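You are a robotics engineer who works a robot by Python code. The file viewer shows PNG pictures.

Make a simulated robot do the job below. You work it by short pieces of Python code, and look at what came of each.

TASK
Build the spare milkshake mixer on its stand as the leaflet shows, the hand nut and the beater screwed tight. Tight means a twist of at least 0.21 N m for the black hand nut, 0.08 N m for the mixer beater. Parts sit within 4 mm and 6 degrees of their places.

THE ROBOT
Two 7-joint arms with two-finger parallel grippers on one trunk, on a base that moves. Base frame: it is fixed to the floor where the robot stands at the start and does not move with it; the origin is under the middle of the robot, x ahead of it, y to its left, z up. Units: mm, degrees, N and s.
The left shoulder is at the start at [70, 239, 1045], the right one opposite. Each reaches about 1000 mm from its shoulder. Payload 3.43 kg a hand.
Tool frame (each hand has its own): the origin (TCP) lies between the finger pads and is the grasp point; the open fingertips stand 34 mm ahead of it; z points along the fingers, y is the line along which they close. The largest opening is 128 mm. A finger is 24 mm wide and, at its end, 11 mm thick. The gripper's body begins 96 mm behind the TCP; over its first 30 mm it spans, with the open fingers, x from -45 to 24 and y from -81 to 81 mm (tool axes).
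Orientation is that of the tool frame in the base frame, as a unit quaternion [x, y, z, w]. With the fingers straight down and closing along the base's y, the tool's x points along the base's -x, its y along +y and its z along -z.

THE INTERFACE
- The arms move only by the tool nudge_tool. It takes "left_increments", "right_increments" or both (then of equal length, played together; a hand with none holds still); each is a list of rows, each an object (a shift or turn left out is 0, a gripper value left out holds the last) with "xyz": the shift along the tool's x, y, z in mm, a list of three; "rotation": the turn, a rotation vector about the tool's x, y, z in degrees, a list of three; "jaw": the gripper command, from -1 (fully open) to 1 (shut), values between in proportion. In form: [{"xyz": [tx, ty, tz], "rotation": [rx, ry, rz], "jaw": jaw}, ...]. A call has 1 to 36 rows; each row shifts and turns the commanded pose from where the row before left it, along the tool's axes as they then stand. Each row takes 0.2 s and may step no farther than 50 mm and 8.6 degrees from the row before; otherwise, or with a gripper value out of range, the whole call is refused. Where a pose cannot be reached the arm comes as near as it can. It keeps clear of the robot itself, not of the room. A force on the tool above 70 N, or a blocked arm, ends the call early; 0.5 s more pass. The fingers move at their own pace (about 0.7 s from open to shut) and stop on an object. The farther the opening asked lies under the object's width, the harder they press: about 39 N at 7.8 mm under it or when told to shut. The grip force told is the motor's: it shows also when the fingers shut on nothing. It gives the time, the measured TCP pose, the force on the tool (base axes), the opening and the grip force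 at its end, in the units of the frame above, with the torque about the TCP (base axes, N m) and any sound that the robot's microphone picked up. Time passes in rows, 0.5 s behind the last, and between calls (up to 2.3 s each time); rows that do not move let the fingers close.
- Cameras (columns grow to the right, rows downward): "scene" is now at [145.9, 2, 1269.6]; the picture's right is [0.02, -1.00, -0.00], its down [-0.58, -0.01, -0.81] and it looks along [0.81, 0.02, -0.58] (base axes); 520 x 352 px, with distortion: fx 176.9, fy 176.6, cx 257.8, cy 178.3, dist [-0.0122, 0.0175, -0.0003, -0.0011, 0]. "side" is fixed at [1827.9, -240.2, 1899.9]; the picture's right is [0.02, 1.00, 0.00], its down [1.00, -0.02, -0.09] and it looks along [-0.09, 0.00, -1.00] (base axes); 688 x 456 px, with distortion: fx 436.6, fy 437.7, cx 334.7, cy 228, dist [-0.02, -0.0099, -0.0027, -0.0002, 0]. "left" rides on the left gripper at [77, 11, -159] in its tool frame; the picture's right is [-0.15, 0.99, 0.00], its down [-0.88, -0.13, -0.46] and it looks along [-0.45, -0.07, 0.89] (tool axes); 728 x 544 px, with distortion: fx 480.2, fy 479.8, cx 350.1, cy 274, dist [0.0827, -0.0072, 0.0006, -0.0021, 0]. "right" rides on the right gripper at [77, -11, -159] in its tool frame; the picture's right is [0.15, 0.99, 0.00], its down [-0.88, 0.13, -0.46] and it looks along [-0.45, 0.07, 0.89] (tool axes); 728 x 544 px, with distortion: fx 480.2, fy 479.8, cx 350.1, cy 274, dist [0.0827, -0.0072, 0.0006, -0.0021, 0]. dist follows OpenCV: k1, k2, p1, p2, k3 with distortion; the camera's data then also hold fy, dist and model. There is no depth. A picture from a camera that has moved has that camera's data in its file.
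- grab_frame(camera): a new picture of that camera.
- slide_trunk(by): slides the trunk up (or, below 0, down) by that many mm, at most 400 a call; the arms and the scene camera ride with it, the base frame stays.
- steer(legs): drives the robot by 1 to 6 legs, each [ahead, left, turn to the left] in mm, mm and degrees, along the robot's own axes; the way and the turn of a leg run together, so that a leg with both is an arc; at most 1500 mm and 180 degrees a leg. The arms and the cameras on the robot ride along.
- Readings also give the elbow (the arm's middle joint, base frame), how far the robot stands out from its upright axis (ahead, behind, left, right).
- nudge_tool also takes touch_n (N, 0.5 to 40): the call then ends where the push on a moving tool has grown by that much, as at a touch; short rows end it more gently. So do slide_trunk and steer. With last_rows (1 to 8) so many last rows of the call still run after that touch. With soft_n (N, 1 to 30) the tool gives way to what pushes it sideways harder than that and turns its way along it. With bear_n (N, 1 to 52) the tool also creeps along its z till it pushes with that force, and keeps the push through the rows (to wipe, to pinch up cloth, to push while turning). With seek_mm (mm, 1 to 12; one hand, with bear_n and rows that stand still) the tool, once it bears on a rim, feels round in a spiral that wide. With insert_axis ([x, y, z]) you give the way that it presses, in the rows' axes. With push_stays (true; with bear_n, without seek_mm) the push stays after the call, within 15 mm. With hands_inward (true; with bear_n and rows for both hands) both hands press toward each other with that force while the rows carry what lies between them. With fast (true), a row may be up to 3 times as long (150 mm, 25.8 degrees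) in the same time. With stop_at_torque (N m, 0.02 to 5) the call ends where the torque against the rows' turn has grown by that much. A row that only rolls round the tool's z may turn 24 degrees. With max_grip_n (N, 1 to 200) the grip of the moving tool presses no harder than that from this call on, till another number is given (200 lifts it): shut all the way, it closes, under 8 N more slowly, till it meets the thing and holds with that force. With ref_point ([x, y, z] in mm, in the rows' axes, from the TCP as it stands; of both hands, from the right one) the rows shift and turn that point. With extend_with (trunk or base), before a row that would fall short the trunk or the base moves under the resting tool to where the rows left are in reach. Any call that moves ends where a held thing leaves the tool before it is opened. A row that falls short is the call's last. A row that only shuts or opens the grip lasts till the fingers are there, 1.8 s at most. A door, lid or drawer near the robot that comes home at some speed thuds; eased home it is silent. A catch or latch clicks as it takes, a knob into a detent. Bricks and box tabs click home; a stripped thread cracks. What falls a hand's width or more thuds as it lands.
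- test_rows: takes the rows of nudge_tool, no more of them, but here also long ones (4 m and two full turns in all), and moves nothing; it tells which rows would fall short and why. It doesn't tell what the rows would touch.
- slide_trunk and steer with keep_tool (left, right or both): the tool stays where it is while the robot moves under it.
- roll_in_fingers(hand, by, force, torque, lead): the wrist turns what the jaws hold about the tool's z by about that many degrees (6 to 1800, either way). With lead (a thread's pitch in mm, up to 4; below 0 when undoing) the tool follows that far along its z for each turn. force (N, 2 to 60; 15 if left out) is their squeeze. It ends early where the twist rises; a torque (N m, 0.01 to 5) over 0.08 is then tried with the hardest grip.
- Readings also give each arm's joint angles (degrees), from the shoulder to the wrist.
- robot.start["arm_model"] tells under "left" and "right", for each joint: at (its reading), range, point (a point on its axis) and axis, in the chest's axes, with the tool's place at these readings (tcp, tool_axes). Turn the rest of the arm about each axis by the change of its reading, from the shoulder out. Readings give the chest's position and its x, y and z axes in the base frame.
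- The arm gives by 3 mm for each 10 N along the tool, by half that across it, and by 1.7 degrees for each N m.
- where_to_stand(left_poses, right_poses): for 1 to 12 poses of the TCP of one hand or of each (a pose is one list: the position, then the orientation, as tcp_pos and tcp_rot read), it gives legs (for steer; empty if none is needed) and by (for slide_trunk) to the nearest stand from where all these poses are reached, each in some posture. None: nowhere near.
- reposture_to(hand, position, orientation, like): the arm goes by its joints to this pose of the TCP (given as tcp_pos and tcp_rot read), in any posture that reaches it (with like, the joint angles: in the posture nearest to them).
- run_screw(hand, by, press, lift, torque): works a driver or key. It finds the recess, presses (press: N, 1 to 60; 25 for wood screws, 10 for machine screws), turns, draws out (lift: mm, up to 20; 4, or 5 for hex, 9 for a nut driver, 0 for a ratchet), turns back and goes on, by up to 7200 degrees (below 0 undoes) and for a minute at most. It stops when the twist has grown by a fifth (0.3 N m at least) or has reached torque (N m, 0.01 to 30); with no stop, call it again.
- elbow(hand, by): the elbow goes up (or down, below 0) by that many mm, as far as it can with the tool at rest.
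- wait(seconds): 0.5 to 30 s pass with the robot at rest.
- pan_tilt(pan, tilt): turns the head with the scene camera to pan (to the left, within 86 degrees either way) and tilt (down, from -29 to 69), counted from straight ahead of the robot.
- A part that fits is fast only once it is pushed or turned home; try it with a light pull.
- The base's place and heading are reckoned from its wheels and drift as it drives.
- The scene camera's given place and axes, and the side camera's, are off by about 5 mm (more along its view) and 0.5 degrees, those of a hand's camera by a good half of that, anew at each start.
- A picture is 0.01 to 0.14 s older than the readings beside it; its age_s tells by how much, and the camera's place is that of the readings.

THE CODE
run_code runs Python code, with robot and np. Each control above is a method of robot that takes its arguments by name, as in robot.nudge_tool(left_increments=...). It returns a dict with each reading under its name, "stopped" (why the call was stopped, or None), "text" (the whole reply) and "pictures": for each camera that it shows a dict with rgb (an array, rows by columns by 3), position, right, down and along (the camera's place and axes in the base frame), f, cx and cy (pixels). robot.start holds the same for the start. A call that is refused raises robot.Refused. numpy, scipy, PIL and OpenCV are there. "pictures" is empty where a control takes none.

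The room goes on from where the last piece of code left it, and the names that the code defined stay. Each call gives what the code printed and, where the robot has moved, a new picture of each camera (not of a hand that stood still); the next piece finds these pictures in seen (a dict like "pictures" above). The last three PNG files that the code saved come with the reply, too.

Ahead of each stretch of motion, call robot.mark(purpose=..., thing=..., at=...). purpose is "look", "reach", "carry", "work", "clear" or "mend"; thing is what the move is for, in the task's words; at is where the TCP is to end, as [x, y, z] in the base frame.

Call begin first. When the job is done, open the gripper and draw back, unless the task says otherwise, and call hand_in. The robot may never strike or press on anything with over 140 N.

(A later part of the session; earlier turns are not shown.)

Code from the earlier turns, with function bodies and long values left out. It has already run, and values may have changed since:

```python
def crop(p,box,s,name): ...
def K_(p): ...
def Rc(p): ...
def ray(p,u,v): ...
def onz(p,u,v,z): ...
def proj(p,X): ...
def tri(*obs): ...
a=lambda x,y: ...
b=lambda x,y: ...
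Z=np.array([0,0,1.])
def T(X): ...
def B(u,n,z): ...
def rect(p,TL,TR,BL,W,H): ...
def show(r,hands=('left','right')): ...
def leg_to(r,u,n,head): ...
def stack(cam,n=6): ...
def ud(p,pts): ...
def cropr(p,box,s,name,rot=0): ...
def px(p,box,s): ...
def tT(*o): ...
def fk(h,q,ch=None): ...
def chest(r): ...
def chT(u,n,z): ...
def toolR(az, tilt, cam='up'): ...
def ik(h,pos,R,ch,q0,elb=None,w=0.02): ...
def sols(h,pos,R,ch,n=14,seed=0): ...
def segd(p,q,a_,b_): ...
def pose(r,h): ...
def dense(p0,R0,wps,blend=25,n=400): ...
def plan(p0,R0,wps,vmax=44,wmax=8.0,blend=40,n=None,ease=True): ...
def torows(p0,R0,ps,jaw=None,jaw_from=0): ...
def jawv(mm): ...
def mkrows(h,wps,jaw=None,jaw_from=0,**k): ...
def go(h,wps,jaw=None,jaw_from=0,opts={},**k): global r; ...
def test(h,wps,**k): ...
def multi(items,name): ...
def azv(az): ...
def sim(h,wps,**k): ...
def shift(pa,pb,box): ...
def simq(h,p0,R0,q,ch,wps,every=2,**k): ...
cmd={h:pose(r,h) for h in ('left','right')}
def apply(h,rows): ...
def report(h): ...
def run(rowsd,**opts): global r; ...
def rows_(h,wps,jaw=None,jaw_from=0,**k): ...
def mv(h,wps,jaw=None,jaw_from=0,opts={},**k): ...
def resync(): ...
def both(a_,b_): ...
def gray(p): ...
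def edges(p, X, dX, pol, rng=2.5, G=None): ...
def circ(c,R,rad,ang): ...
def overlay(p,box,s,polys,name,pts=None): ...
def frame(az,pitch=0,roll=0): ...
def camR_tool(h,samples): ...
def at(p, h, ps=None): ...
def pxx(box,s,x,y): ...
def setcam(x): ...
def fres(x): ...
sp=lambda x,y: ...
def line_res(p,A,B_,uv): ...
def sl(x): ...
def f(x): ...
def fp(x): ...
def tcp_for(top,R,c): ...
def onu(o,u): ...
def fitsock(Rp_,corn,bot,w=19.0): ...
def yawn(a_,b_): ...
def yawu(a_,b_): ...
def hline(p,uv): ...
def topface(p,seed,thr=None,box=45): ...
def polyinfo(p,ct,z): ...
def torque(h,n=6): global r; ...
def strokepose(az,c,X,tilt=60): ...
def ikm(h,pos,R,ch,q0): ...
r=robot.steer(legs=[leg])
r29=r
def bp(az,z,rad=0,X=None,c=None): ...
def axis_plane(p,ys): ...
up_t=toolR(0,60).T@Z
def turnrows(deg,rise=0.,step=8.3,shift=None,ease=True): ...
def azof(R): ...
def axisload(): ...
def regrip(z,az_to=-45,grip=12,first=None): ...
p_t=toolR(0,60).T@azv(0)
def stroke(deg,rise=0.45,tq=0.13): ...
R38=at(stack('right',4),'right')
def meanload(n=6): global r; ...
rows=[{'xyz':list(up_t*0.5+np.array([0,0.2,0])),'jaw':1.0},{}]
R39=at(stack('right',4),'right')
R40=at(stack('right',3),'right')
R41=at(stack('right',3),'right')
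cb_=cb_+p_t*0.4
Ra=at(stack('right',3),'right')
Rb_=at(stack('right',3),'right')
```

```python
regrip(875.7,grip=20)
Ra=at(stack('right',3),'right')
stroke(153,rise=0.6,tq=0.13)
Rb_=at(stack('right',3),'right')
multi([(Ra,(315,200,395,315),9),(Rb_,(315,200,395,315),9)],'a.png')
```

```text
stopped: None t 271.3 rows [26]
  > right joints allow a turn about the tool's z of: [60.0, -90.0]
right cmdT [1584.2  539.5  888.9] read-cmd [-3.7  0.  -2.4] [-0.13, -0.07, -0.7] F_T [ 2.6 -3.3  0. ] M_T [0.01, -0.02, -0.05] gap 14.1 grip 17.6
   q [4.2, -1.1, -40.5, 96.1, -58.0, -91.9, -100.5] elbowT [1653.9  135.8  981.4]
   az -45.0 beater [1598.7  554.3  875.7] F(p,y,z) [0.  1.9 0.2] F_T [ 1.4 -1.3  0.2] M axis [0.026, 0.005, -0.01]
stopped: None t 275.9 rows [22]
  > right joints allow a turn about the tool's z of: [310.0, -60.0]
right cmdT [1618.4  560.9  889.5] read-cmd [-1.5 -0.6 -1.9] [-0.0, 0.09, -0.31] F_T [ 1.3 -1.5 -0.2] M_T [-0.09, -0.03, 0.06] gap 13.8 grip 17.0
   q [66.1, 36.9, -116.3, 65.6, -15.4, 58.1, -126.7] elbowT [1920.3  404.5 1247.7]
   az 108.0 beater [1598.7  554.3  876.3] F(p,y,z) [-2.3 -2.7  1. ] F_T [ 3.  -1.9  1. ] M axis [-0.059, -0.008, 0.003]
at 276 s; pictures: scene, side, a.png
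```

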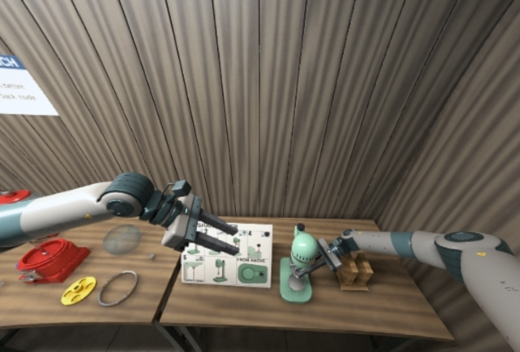

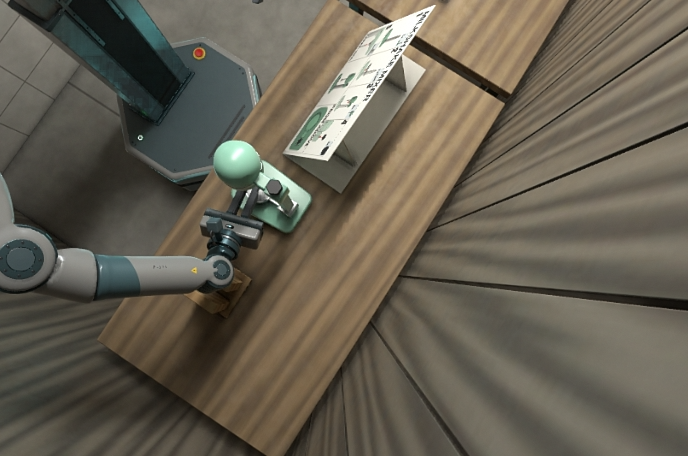

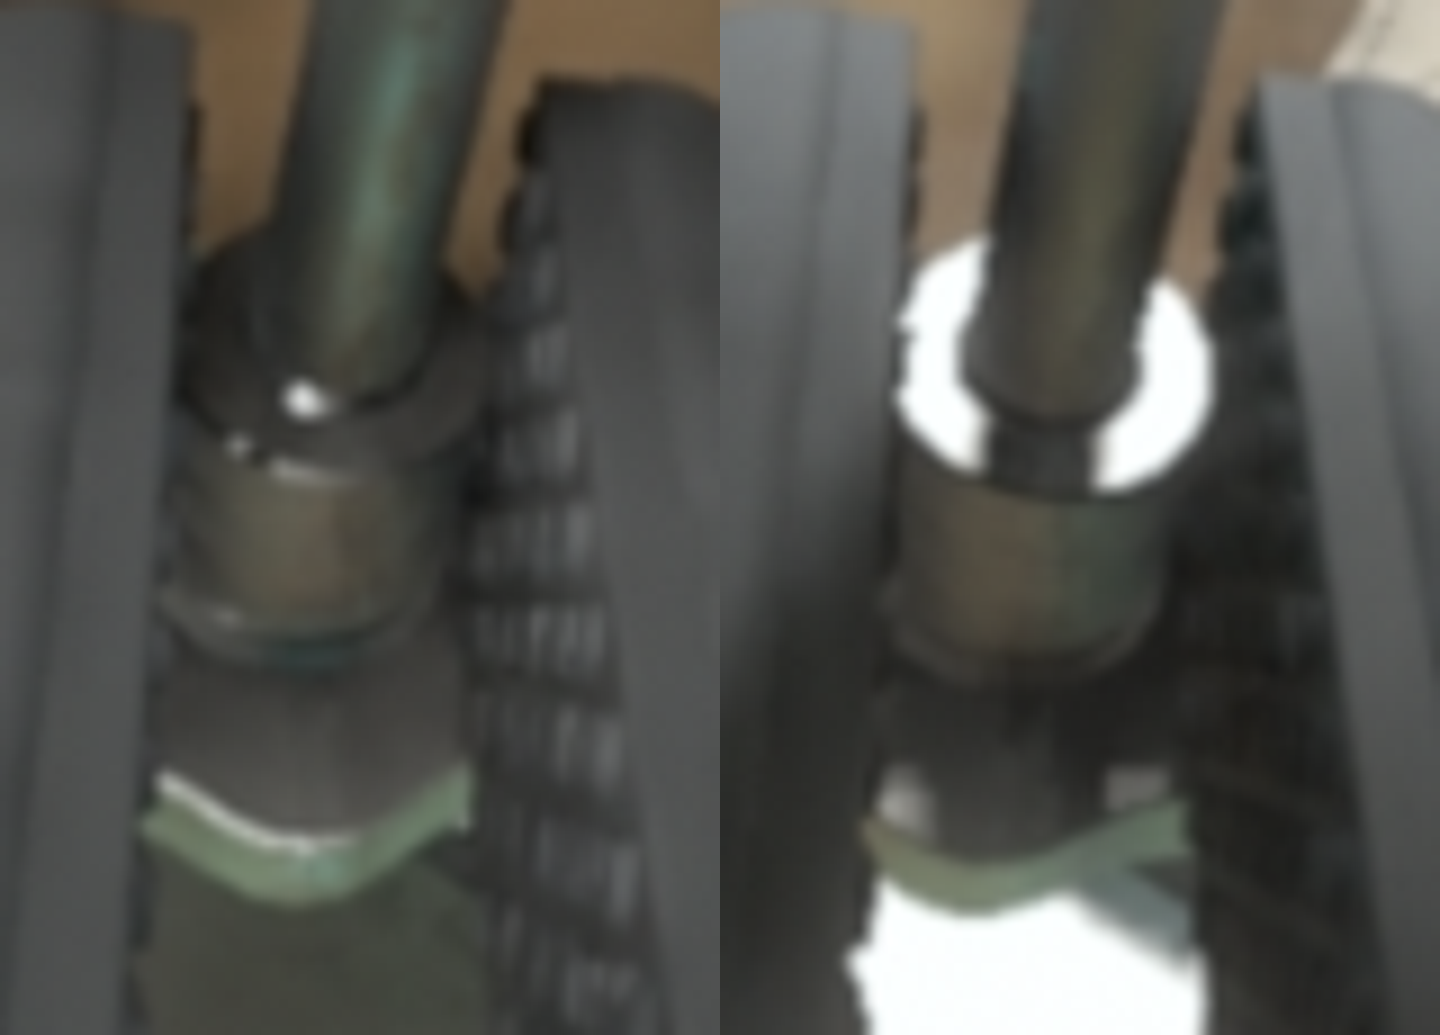

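```python
print(r['chest position'],r29['chest position'])
cmd['right']=(cmd['right'][0]-Z*2.2,cmd['right'][1])
def regrip(z,az_to=-45,grip=20):
    p,R=cmd['right'];a0=azof(R)
    rows=[{'jaw':jawv(36)}]
    m=int(np.ceil(abs(az_to-a0)/8.4))+1;v=np.ones(m);v[0]=v[-1]=.5;s=v.cumsum()/v.sum()
    d0=p-bp(a0,z)[0]
    r2=torows(p,R,[(bp(a0+(az_to-a0)*x,z)[0]+d0*max(0,1-x*4),toolR(a0+(az_to-a0)*x,60)) for x in s]);r2[-2]['jaw']=jawv(24)
    rows+=r2+[{},{'jaw':1.0},{},{}]
    run({'right':rows},max_grip_n=grip);axisload()
SPX=B(1599.2,554.1,0)
regrip(876.2,az_to=-42)
Ra=at(stack('right',3),'right')
stroke(150,rise=0.6,tq=0.13)
Rb_=at(stack('right',3),'right')
multi([(Ra,(315,200,395,315),9),(Rb_,(315,200,395,315),9)],'a.png')
```

```text
[1192.3, -817.0, 1405.1] [1193.2, -818.2, 1405.6]
stopped: None t 282.0 rows [24]
  > right joints allow a turn about the tool's z of: [50.0, -100.0]
right cmdT [1585.5  538.6  889.4] read-cmd [-1.4  0.7 -0.9] [-0.04, -0.23, -0.4] F_T [ 1.4 -2.1  0. ] M_T [0.02, 0.0, -0.03] gap 14.3 grip 17.8
   q [2.0, -1.5, -38.3, 98.1, -59.0, -87.5, -103.8] elbowT [1655.6  121.6  977.5]
   az -42.0 beater [1599.2  554.1  876.2] F(p,y,z) [-0.2  2.2 -0.1] F_T [ 1.5 -1.6 -0.1] M axis [0.046, 0.021, 0.016]
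stopped: None t 286.7 rows [22]
  > right joints allow a turn about the tool's z of: [310.0, -60.0]
right cmdT [1618.9  560.7  890. ] read-cmd [-2.2 -1.2 -0.2] [-0.02, 0.26, -0.22] F_T [2.  0.2 5.5] M_T [-0.11, -0.0, 0.0] gap 14.3 grip 18.0
   q [68.0, 36.2, -120.6, 65.5, -10.9, 57.7, -129.4] elbowT [1915.9  414.1 1255.5]
   az 108.0 beater [1599.2  554.1  876.8] F(p,y,z) [-2.5 -1.3  4.6] F_T [ 2.8 -0.5  4.6] M axis [-0.071, -0.057, -0.028]
at 287 s; pictures: scene, side, a.png
```

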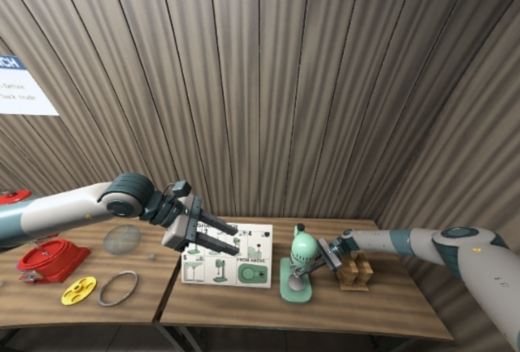

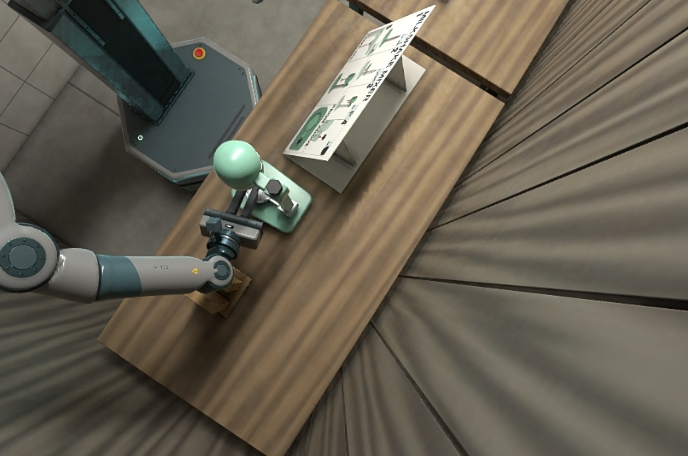

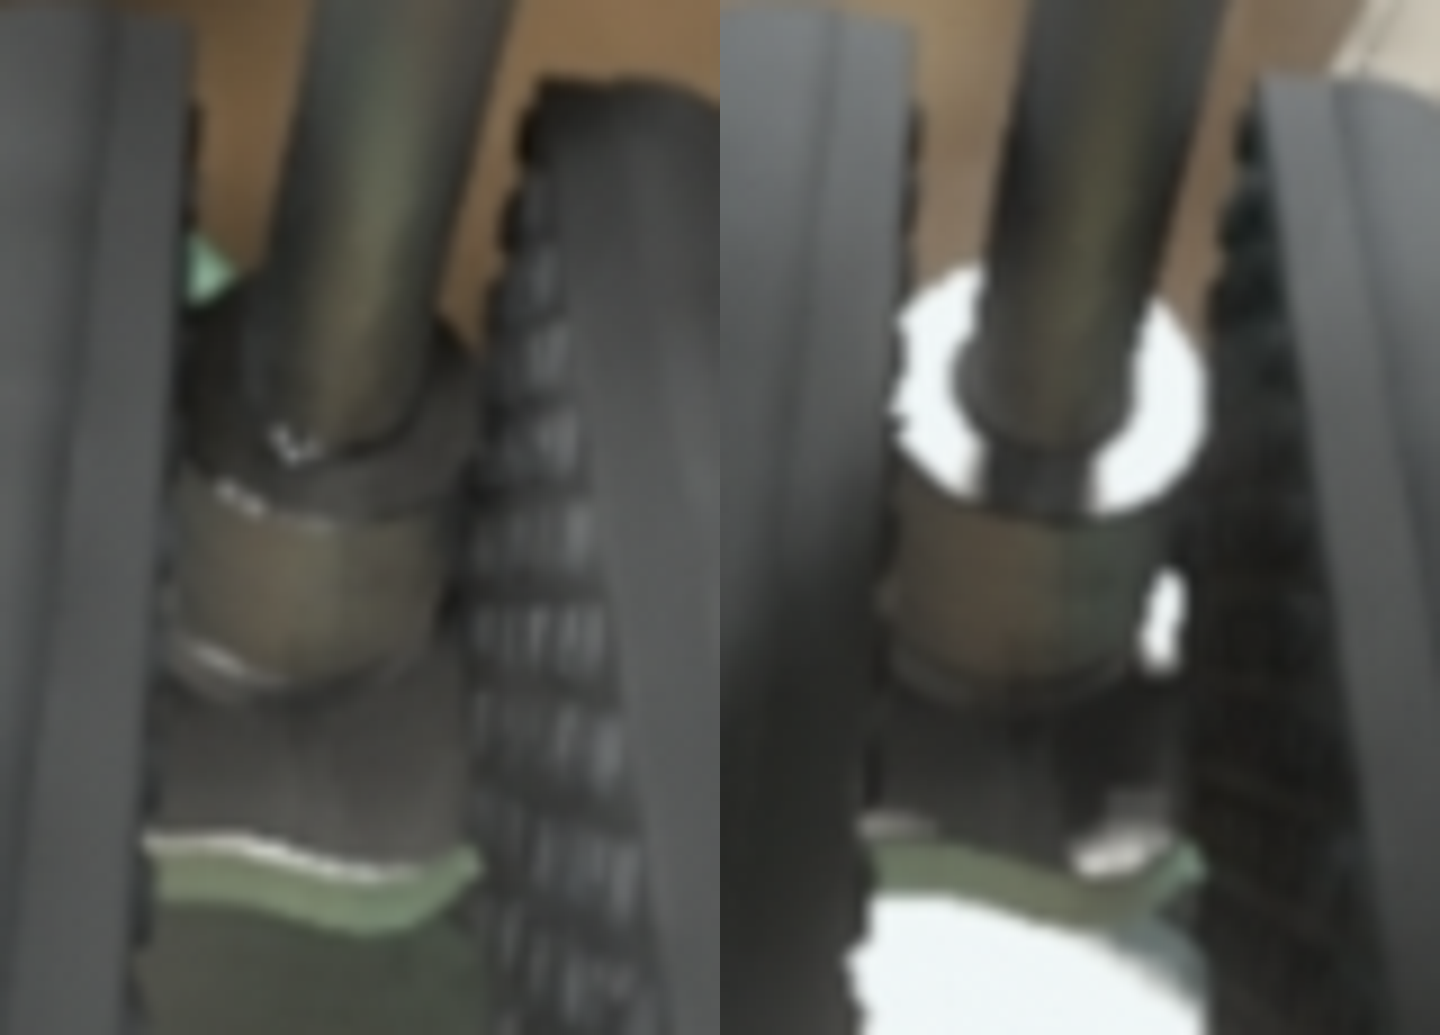

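```python
SPX=B(1599.6,553.9,0)
regrip(877.4,az_to=-38)
Ra=at(stack('right',3),'right');c0=cmd['right']
stroke(146,rise=1.0,tq=0.13)
Rb_=at(stack('right',3),'right')
multi([(Ra,(315,200,395,315),9),(Rb_,(315,200,395,315),9)],'a.png')
```

```text
stopped: None t 293.5 rows [24]
  > right joints allow a turn about the tool's z of: [40.0, -110.0]
right cmdT [1587.   537.4  890.6] read-cmd [-2.4  0.8 -1.7] [-0.2, -0.02, -0.53] F_T [ 2.7 -0.8 -0.3] M_T [0.0, 0.0, -0.02] gap 13.7 grip 18.3
   q [-1.0, -1.9, -35.5, 100.6, -59.2, -81.5, -107.9] elbowT [1651.2  101.6  976.7]
   az -38.0 beater [1599.6  553.9  877.4] F(p,y,z) [ 0.5  1.4 -0. ] F_T [ 1.4 -0.5 -0. ] M axis [0.006, 0.018, 0.008]
stopped: None t 297.9 rows [21]
  > right joints allow a turn about the tool's z of: [310.0, -60.0]
right cmdT [1619.3  560.5  891.6] read-cmd [-4.3 -0.4 -1.2] [-0.15, 0.2, -0.02] F_T [ 0.1 -2.6 -0.9] M_T [-0.15, -0.03, 0.05] gap 13.3 grip 19.4
   q [68.7, 35.9, -121.8, 66.0, -10.0, 57.3, -129.7] elbowT [1915.5  412.7 1256.5]
   az 108.0 beater [1599.6  553.9  878.4] F(p,y,z) [ 0.2 -2.7 -0.4] F_T [ 0.7 -2.6 -0.4] M axis [-0.117, -0.016, -0.006]
at 298 s; pictures: scene, side, a.png
```

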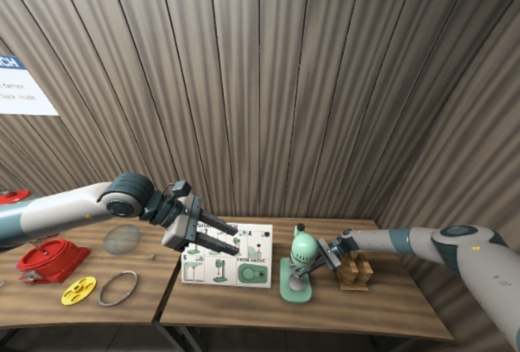

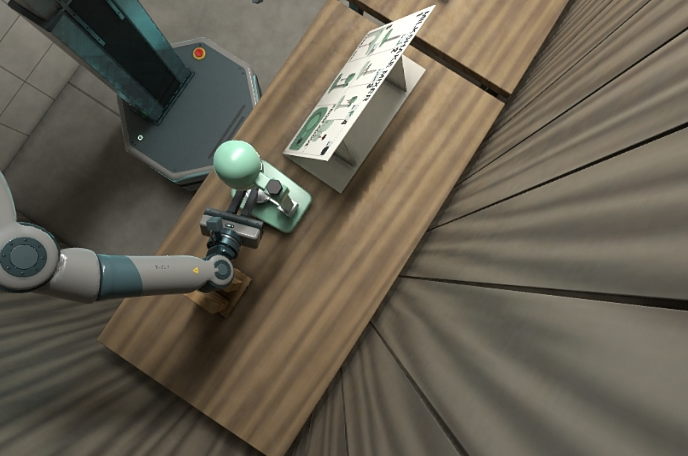

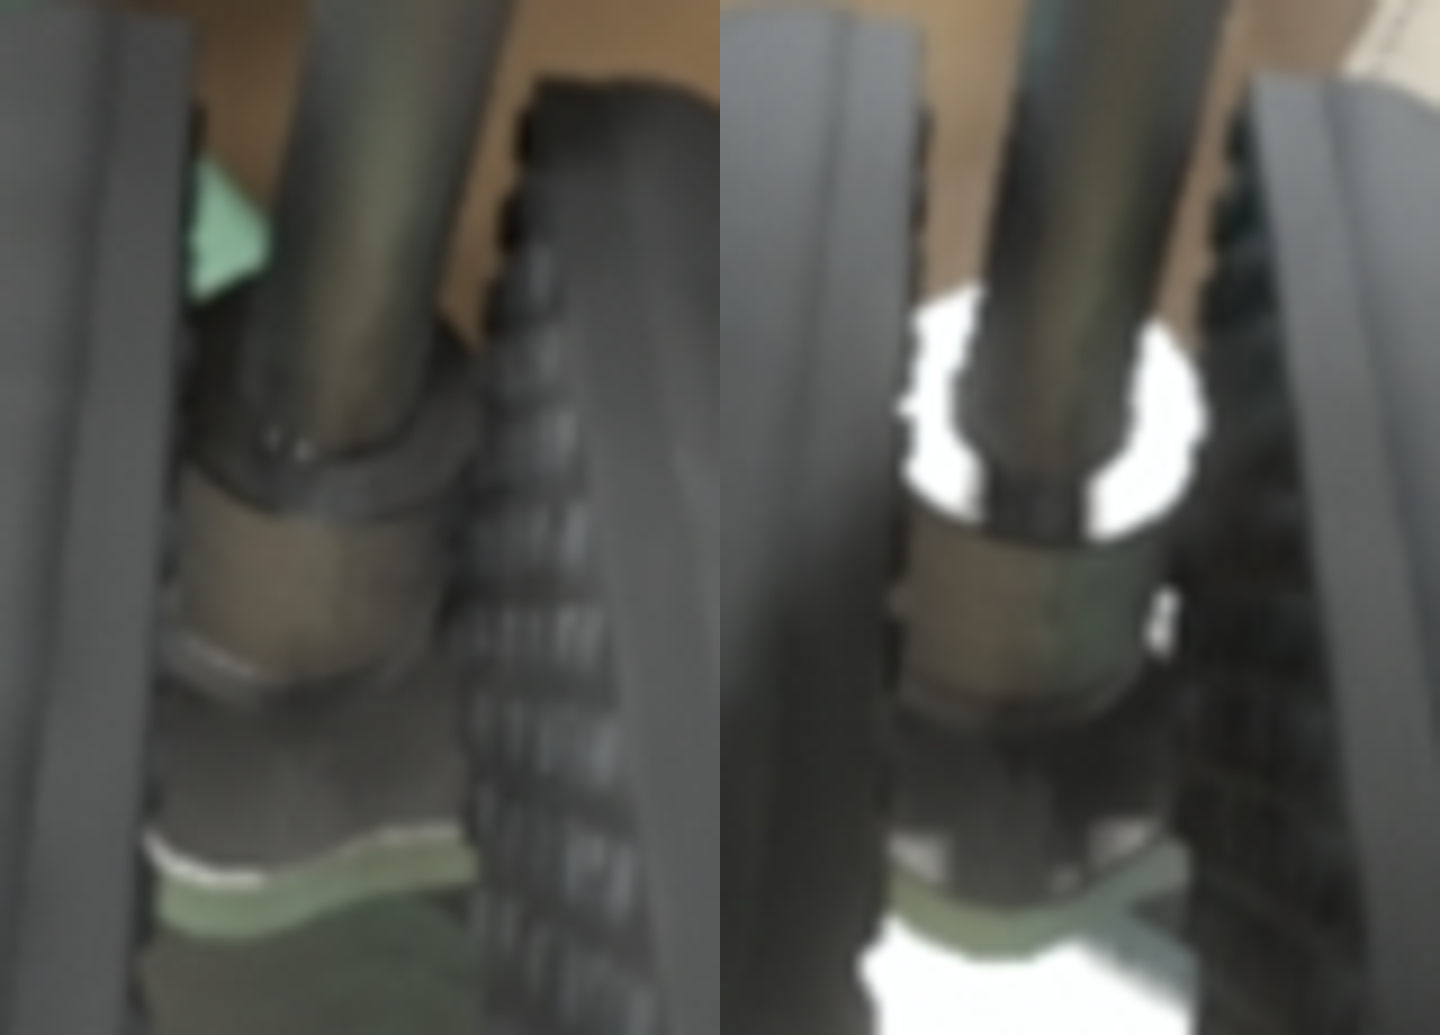

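```python
run({'right':[{'xyz':[0,-0.5,0],'jaw':1.0},{}]},max_grip_n=38);axisload()
Ra=at(stack('right',3),'right');c0=cmd['right']
run({'right':turnrows(6,rise=0,step=0.5,ease=False)},stop_at_torque=0.13);axisload()
Rb_=at(stack('right',3),'right')
multi([(Ra,(315,200,395,315),9),(Rb_,(315,200,395,315),9)],'a.png')
```

```text
stopped: None t 298.5 rows [2]
  > right joints allow a turn about the tool's z of: [310.0, -60.0]
right cmdT [1619.4  560.   891.6] read-cmd [-4.5  0.1 -1.2] [-0.0, -0.01, -0.18] F_T [ 0.5 -2.1 -1.5] M_T [-0.09, -0.09, 0.05] gap 13.1 grip 38.9
   q [68.8, 36.0, -121.8, 66.1, -10.2, 57.2, -129.6] elbowT [1911.9  412.2 1256. ]
   az 108.0 beater [1599.8  553.4  878.4] F(p,y,z) [ 0.2 -2.1 -1.5] F_T [ 0.5 -2.1 -1.5] M axis [-0.077, -0.055, 0.006]
stopped: None t 301.2 rows [12]
  > right joints allow a turn about the tool's z of: [310.0, -50.0]
right cmdT [1618.6  562.   891.6] read-cmd [-3.9 -0.1 -0.6] [0.1, -0.19, -0.16] F_T [ 0.8 -2.2 -1.8] M_T [-0.14, -0.08, 0.04] gap 13.1 grip 39.1
   q [68.8, 32.9, -122.1, 61.0, -12.5, 63.6, -130.6] elbowT [1894.6  426.6 1253.4]
   az 114.0 beater [1599.8  553.4  878.4] F(p,y,z) [ 0.1 -2.4 -1.8] F_T [ 0.8 -2.2 -1.8] M axis [-0.129, -0.031, -0.009]
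at 301 s; pictures: scene, right, side, a.png
```

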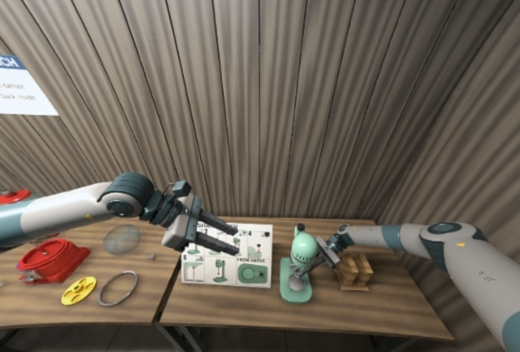

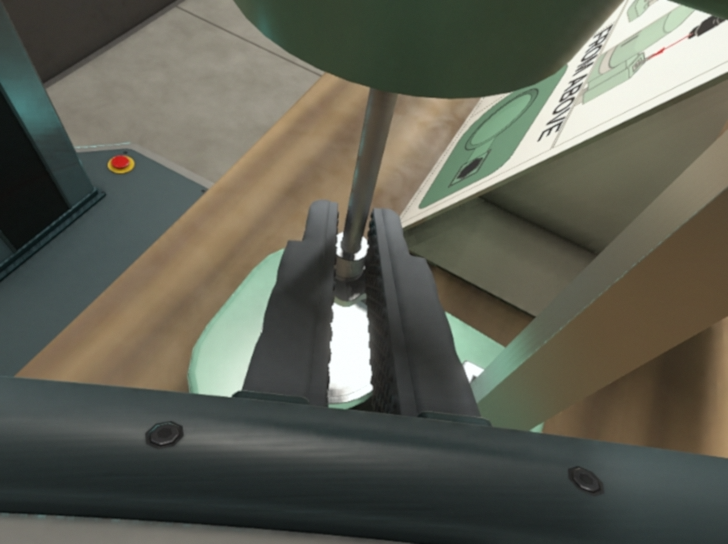

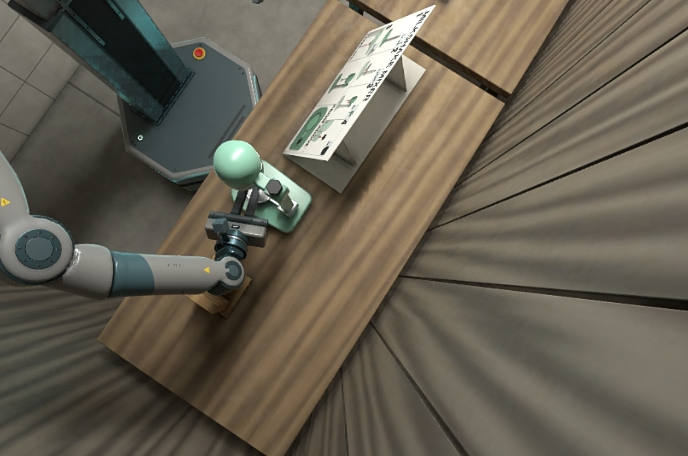

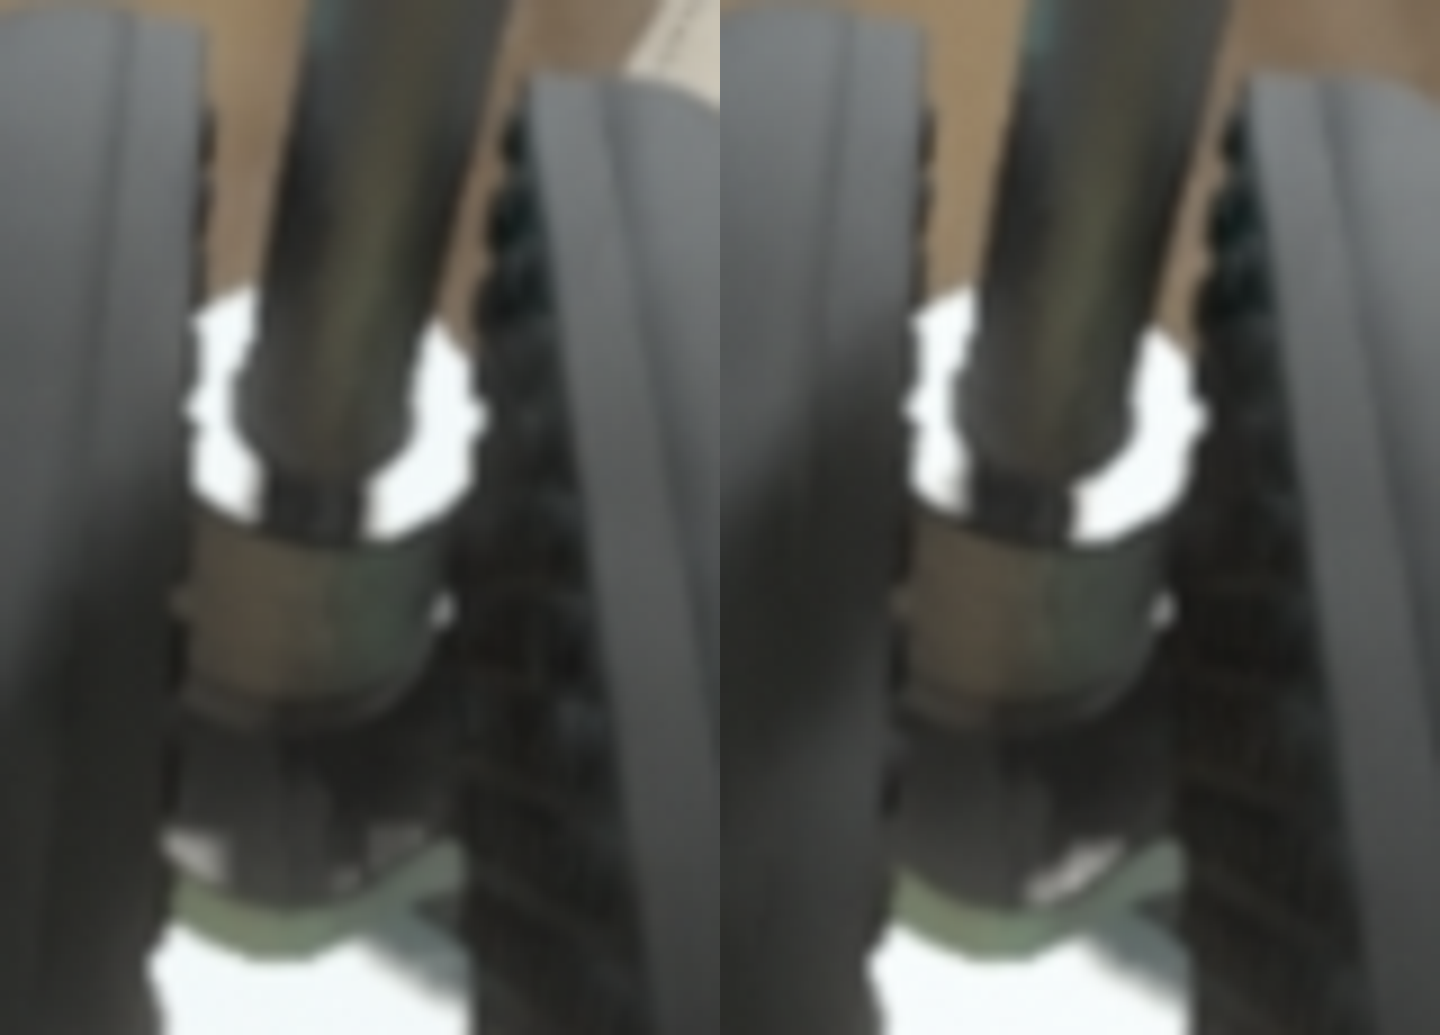

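```python
SPX=B(1599.8,553.3,0)
regrip(878.2,az_to=-32,grip=24)
Ra=at(stack('right',3),'right');c0=cmd['right']
run({'right':turnrows(138,rise=0.8,step=5.5)+[{},{}]},stop_at_torque=0.13);axisload()
Rb_=at(stack('right',3),'right')
multi([(Ra,(315,200,395,315),9),(Rb_,(315,200,395,315),9)],'a.png')
```

```text
stopped: None t 307.2 rows [24]
  > right joints allow a turn about the tool's z of: [60.0, -160.0]
right cmdT [1589.   535.6  891.4] read-cmd [-2.8  1.7 -1.9] [-0.07, -0.11, -1.0] F_T [ 3.5 -2.8  0.1] M_T [0.03, 0.05, -0.07] gap 13.5 grip 24.0
   q [-1.6, 2.0, -37.5, 103.6, -55.6, -79.0, -109.7] elbowT [1681.6   92.9  975.3]
   az -32.0 beater [1599.8  553.3  878.2] F(p,y,z) [-0.   2.3 -0. ] F_T [ 1.9 -1.2 -0. ] M axis [0.046, 0.071, -0.022]
stopped: None t 313.4 rows [29]
  > right joints allow a turn about the tool's z of: [310.0, -60.0]
right cmdT [1619.7  559.2  892.2] read-cmd [-3.6  1.4 -1.8] [-0.26, 0.15, -0.08] F_T [ 0.3 -4.4  0.4] M_T [0.01, 0.03, -0.05] gap 13.4 grip 22.0
   q [69.9, 36.1, -124.7, 67.4, -6.1, 55.2, -131.2] elbowT [1918.2  415.  1263.7]
   az 106.0 beater [1599.8  553.3  879. ] F(p,y,z) [ 0.3 -4.   0.2] F_T [ 0.8 -4.   0.2] M axis [0.066, 0.041, -0.134]
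at 313 s; pictures: scene, right, side, a.png
```

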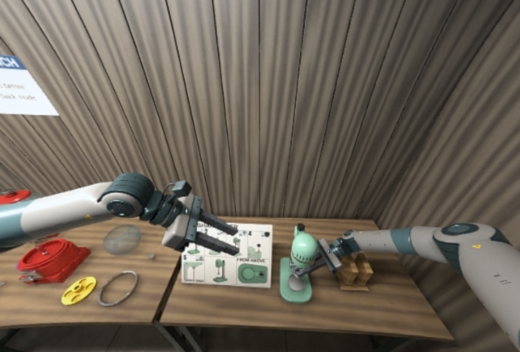

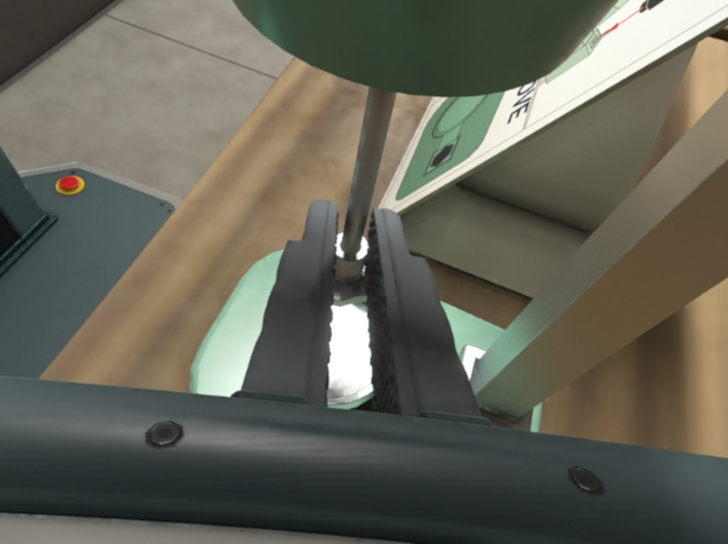

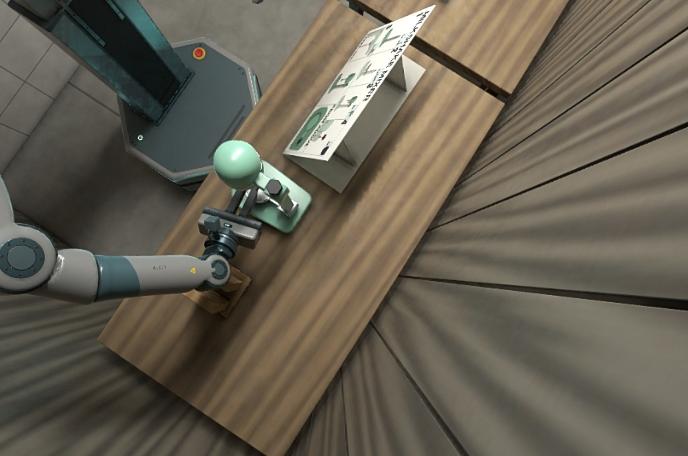

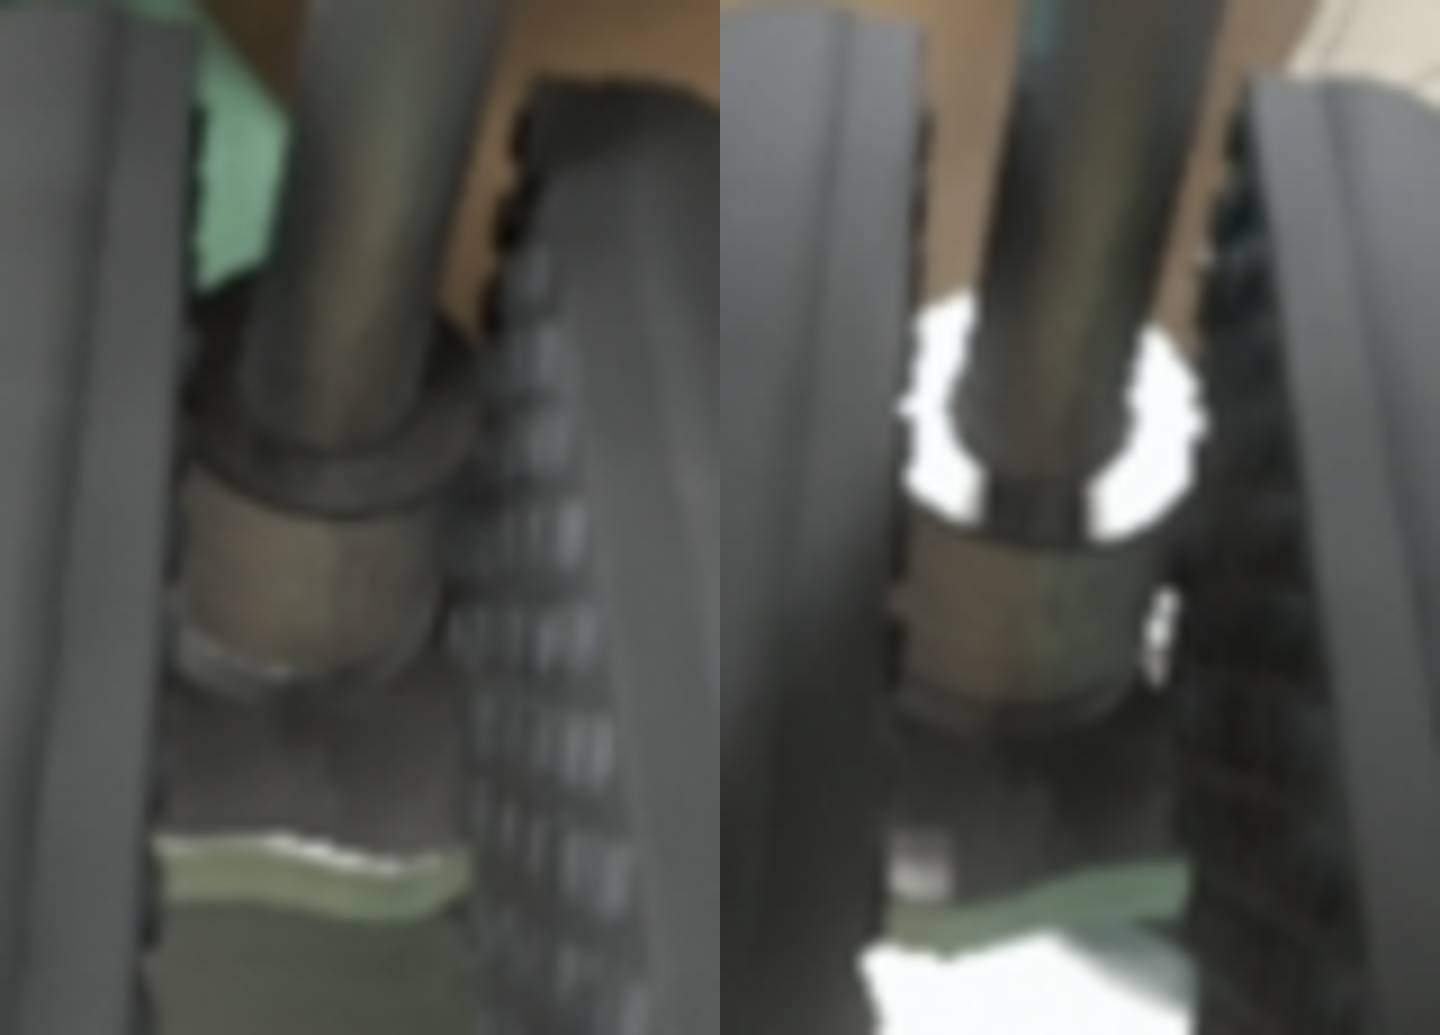

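```python
meanload(8)
```

```text
F(p,y,z) [ 1.1 -4.5  0.1] M axis [0.086, 0.003, -0.089] sd 0.02 grip 21.5
at 317 s; pictures: scene, side
```

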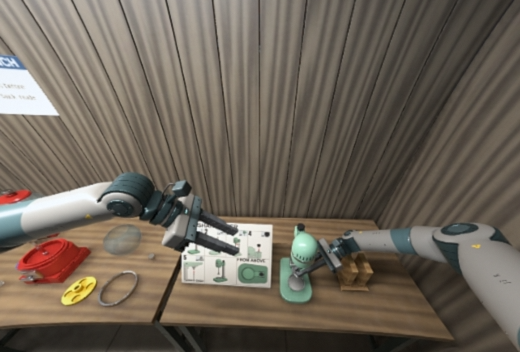

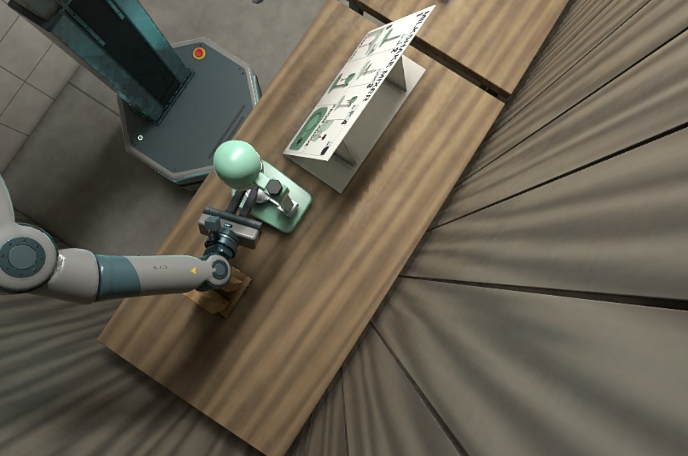

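```python
run({'right':[{'xyz':[0,-0.8,0],'jaw':1.0},{}]},max_grip_n=38);axisload()
Ra=at(stack('right',3),'right');c0=cmd['right']
run({'right':turnrows(3,rise=0,step=0.5,ease=False)+[{},{}]},stop_at_torque=0.16);axisload()
meanload(5)
Rb_=at(stack('right',3),'right')
multi([(Ra,(315,200,395,315),9),(Rb_,(315,200,395,315),9)],'a.png')
```

```text
stopped: None t 317.9 rows [2]
  > right joints allow a turn about the tool's z of: [310.0, -60.0]
right cmdT [1619.9  558.4  892.2] read-cmd [-3.8  2.2 -1.8] [-0.23, -0.01, 0.08] F_T [ 0.6 -2.5 -0.1] M_T [-0.08, -0.03, 0.17] gap 13.0 grip 38.2
   q [70.0, 36.2, -124.7, 67.6, -6.2, 55.0, -131.2] elbowT [1916.4  414.5 1264.9]
   az 106.0 beater [1600.   552.5  879. ] F(p,y,z) [ 0.1 -2.6 -0.1] F_T [ 0.6 -2.5 -0.1] M axis [-0.045, -0.019, 0.117]
stopped: stopped in row 4 (right hand): the torque grew by the amount asked; the commanded pose is now the measured one t 319.1 rows [8]
  > right joints allow a turn about the tool's z of: [310.0, -60.0]
  > stopped in row 4 (right hand): the torque grew by the amount asked; the commanded pose is now the measured one
right cmdT [1615.9  560.7  890.5] read-cmd [0. 0. 0.] [0.0, 0.0, 0.0] F_T [-0.5 -0.6 -0.8] M_T [0.05, -0.0, 0.17] gap 13.0 grip 39.4
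   q [70.1, 36.1, -124.7, 67.5, -6.7, 55.3, -131.2] elbowT [1913.9  412.5 1268.1]
   az 106.5 beater [1596.1  554.7  877.3] F(p,y,z) [ 0.7 -0.4 -0.8] F_T [-0.5 -0.6 -0.8] M axis [0.053, 0.007, 0.161]
F(p,y,z) [-0.4 -0.3 -0.1] M axis [-0.006, 0.006, 0.091] sd 0.023 grip 39.1
at 322 s; pictures: scene, side, a.png
```

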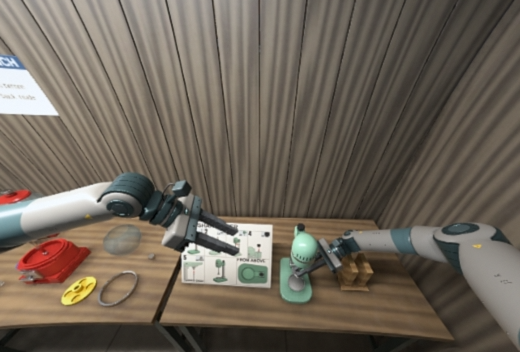

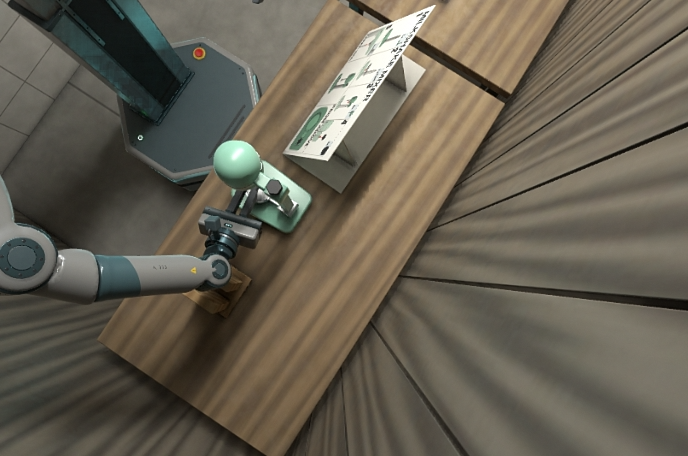

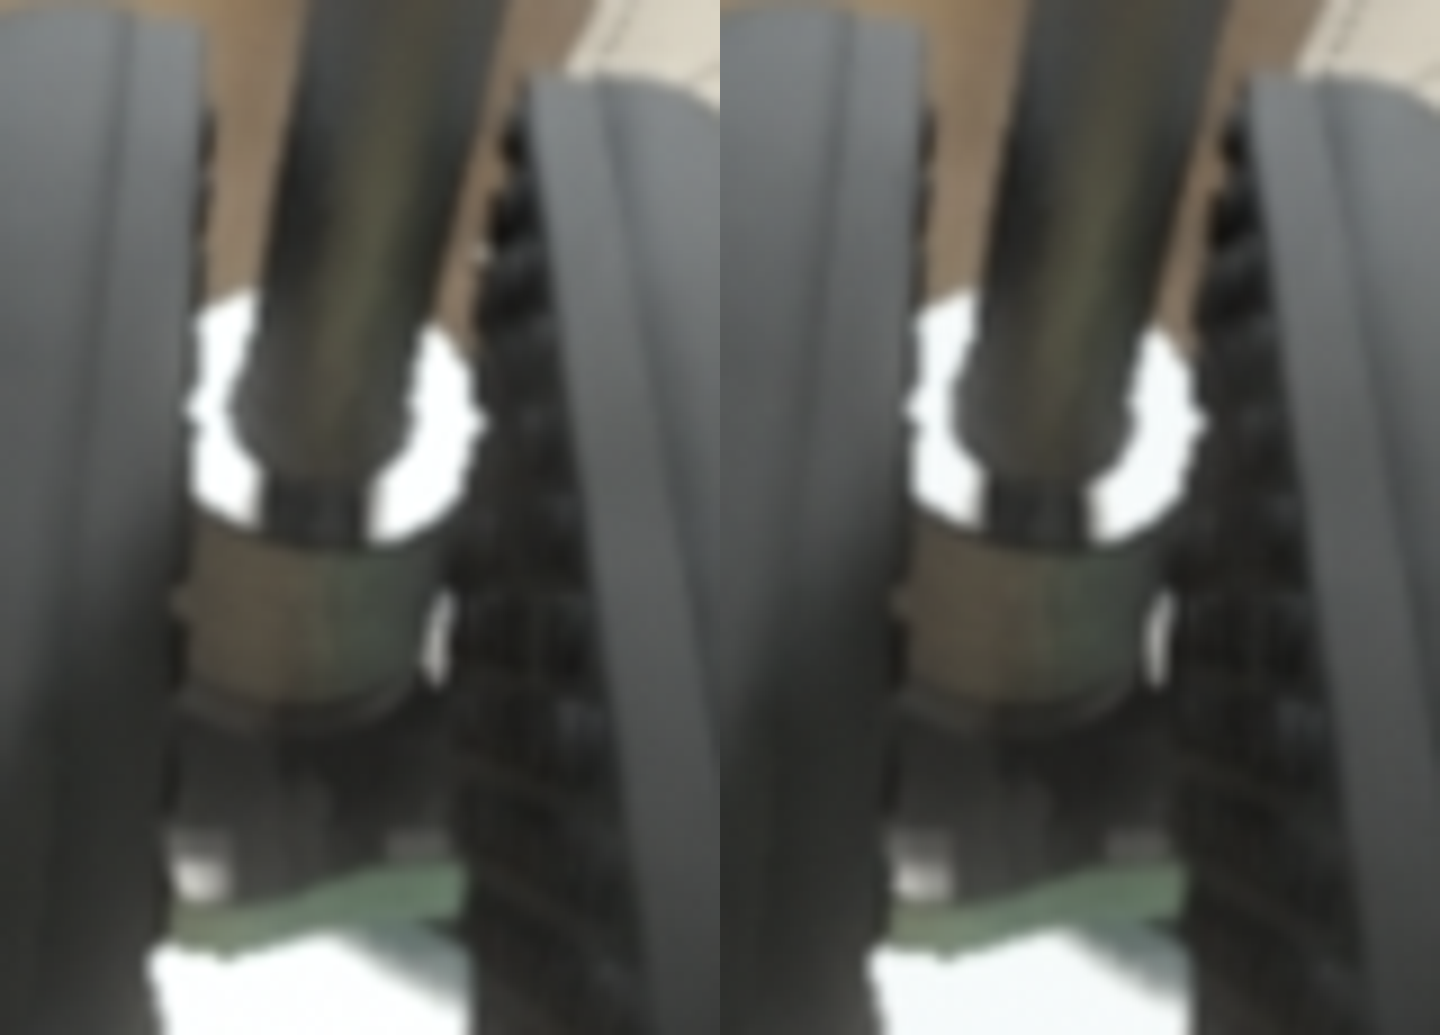

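```python
def axM():
    p,R=cmd['right'];F=np.array(r.get('right_mean force',r['right_contact_force']));return (np.array(r['right_ft_torque'])-np.cross(R@cb_/1000,F))[2],T(F)
tot=0
for i in range(14):
    rows=turnrows(0.4,step=0.4,ease=False)
    r=robot.nudge_tool(right_increments=rows);apply('right',rows);tot+=0.4
    m,F=axM();print(round(tot,1),round(m,3),F,r['stopped'],[l for l in r['text'].split('\n') if 'sound' in l or 'hear' in l])
    if m<-0.15: break
meanload(4)
Rc_=at(stack('right',3),'right')
multi([(Ra,(315,200,395,315),9),(Rc_,(315,200,395,315),9)],'a.png')
```

```text
0.4 -0.276 [ 0.5 -2.7  0.3] None []
F(p,y,z) [-1.6 -2.2  0.5] M axis [0.068, -0.007, -0.154] sd 0.027 grip 39.0
at 325 s; pictures: scene, side, a.png
```

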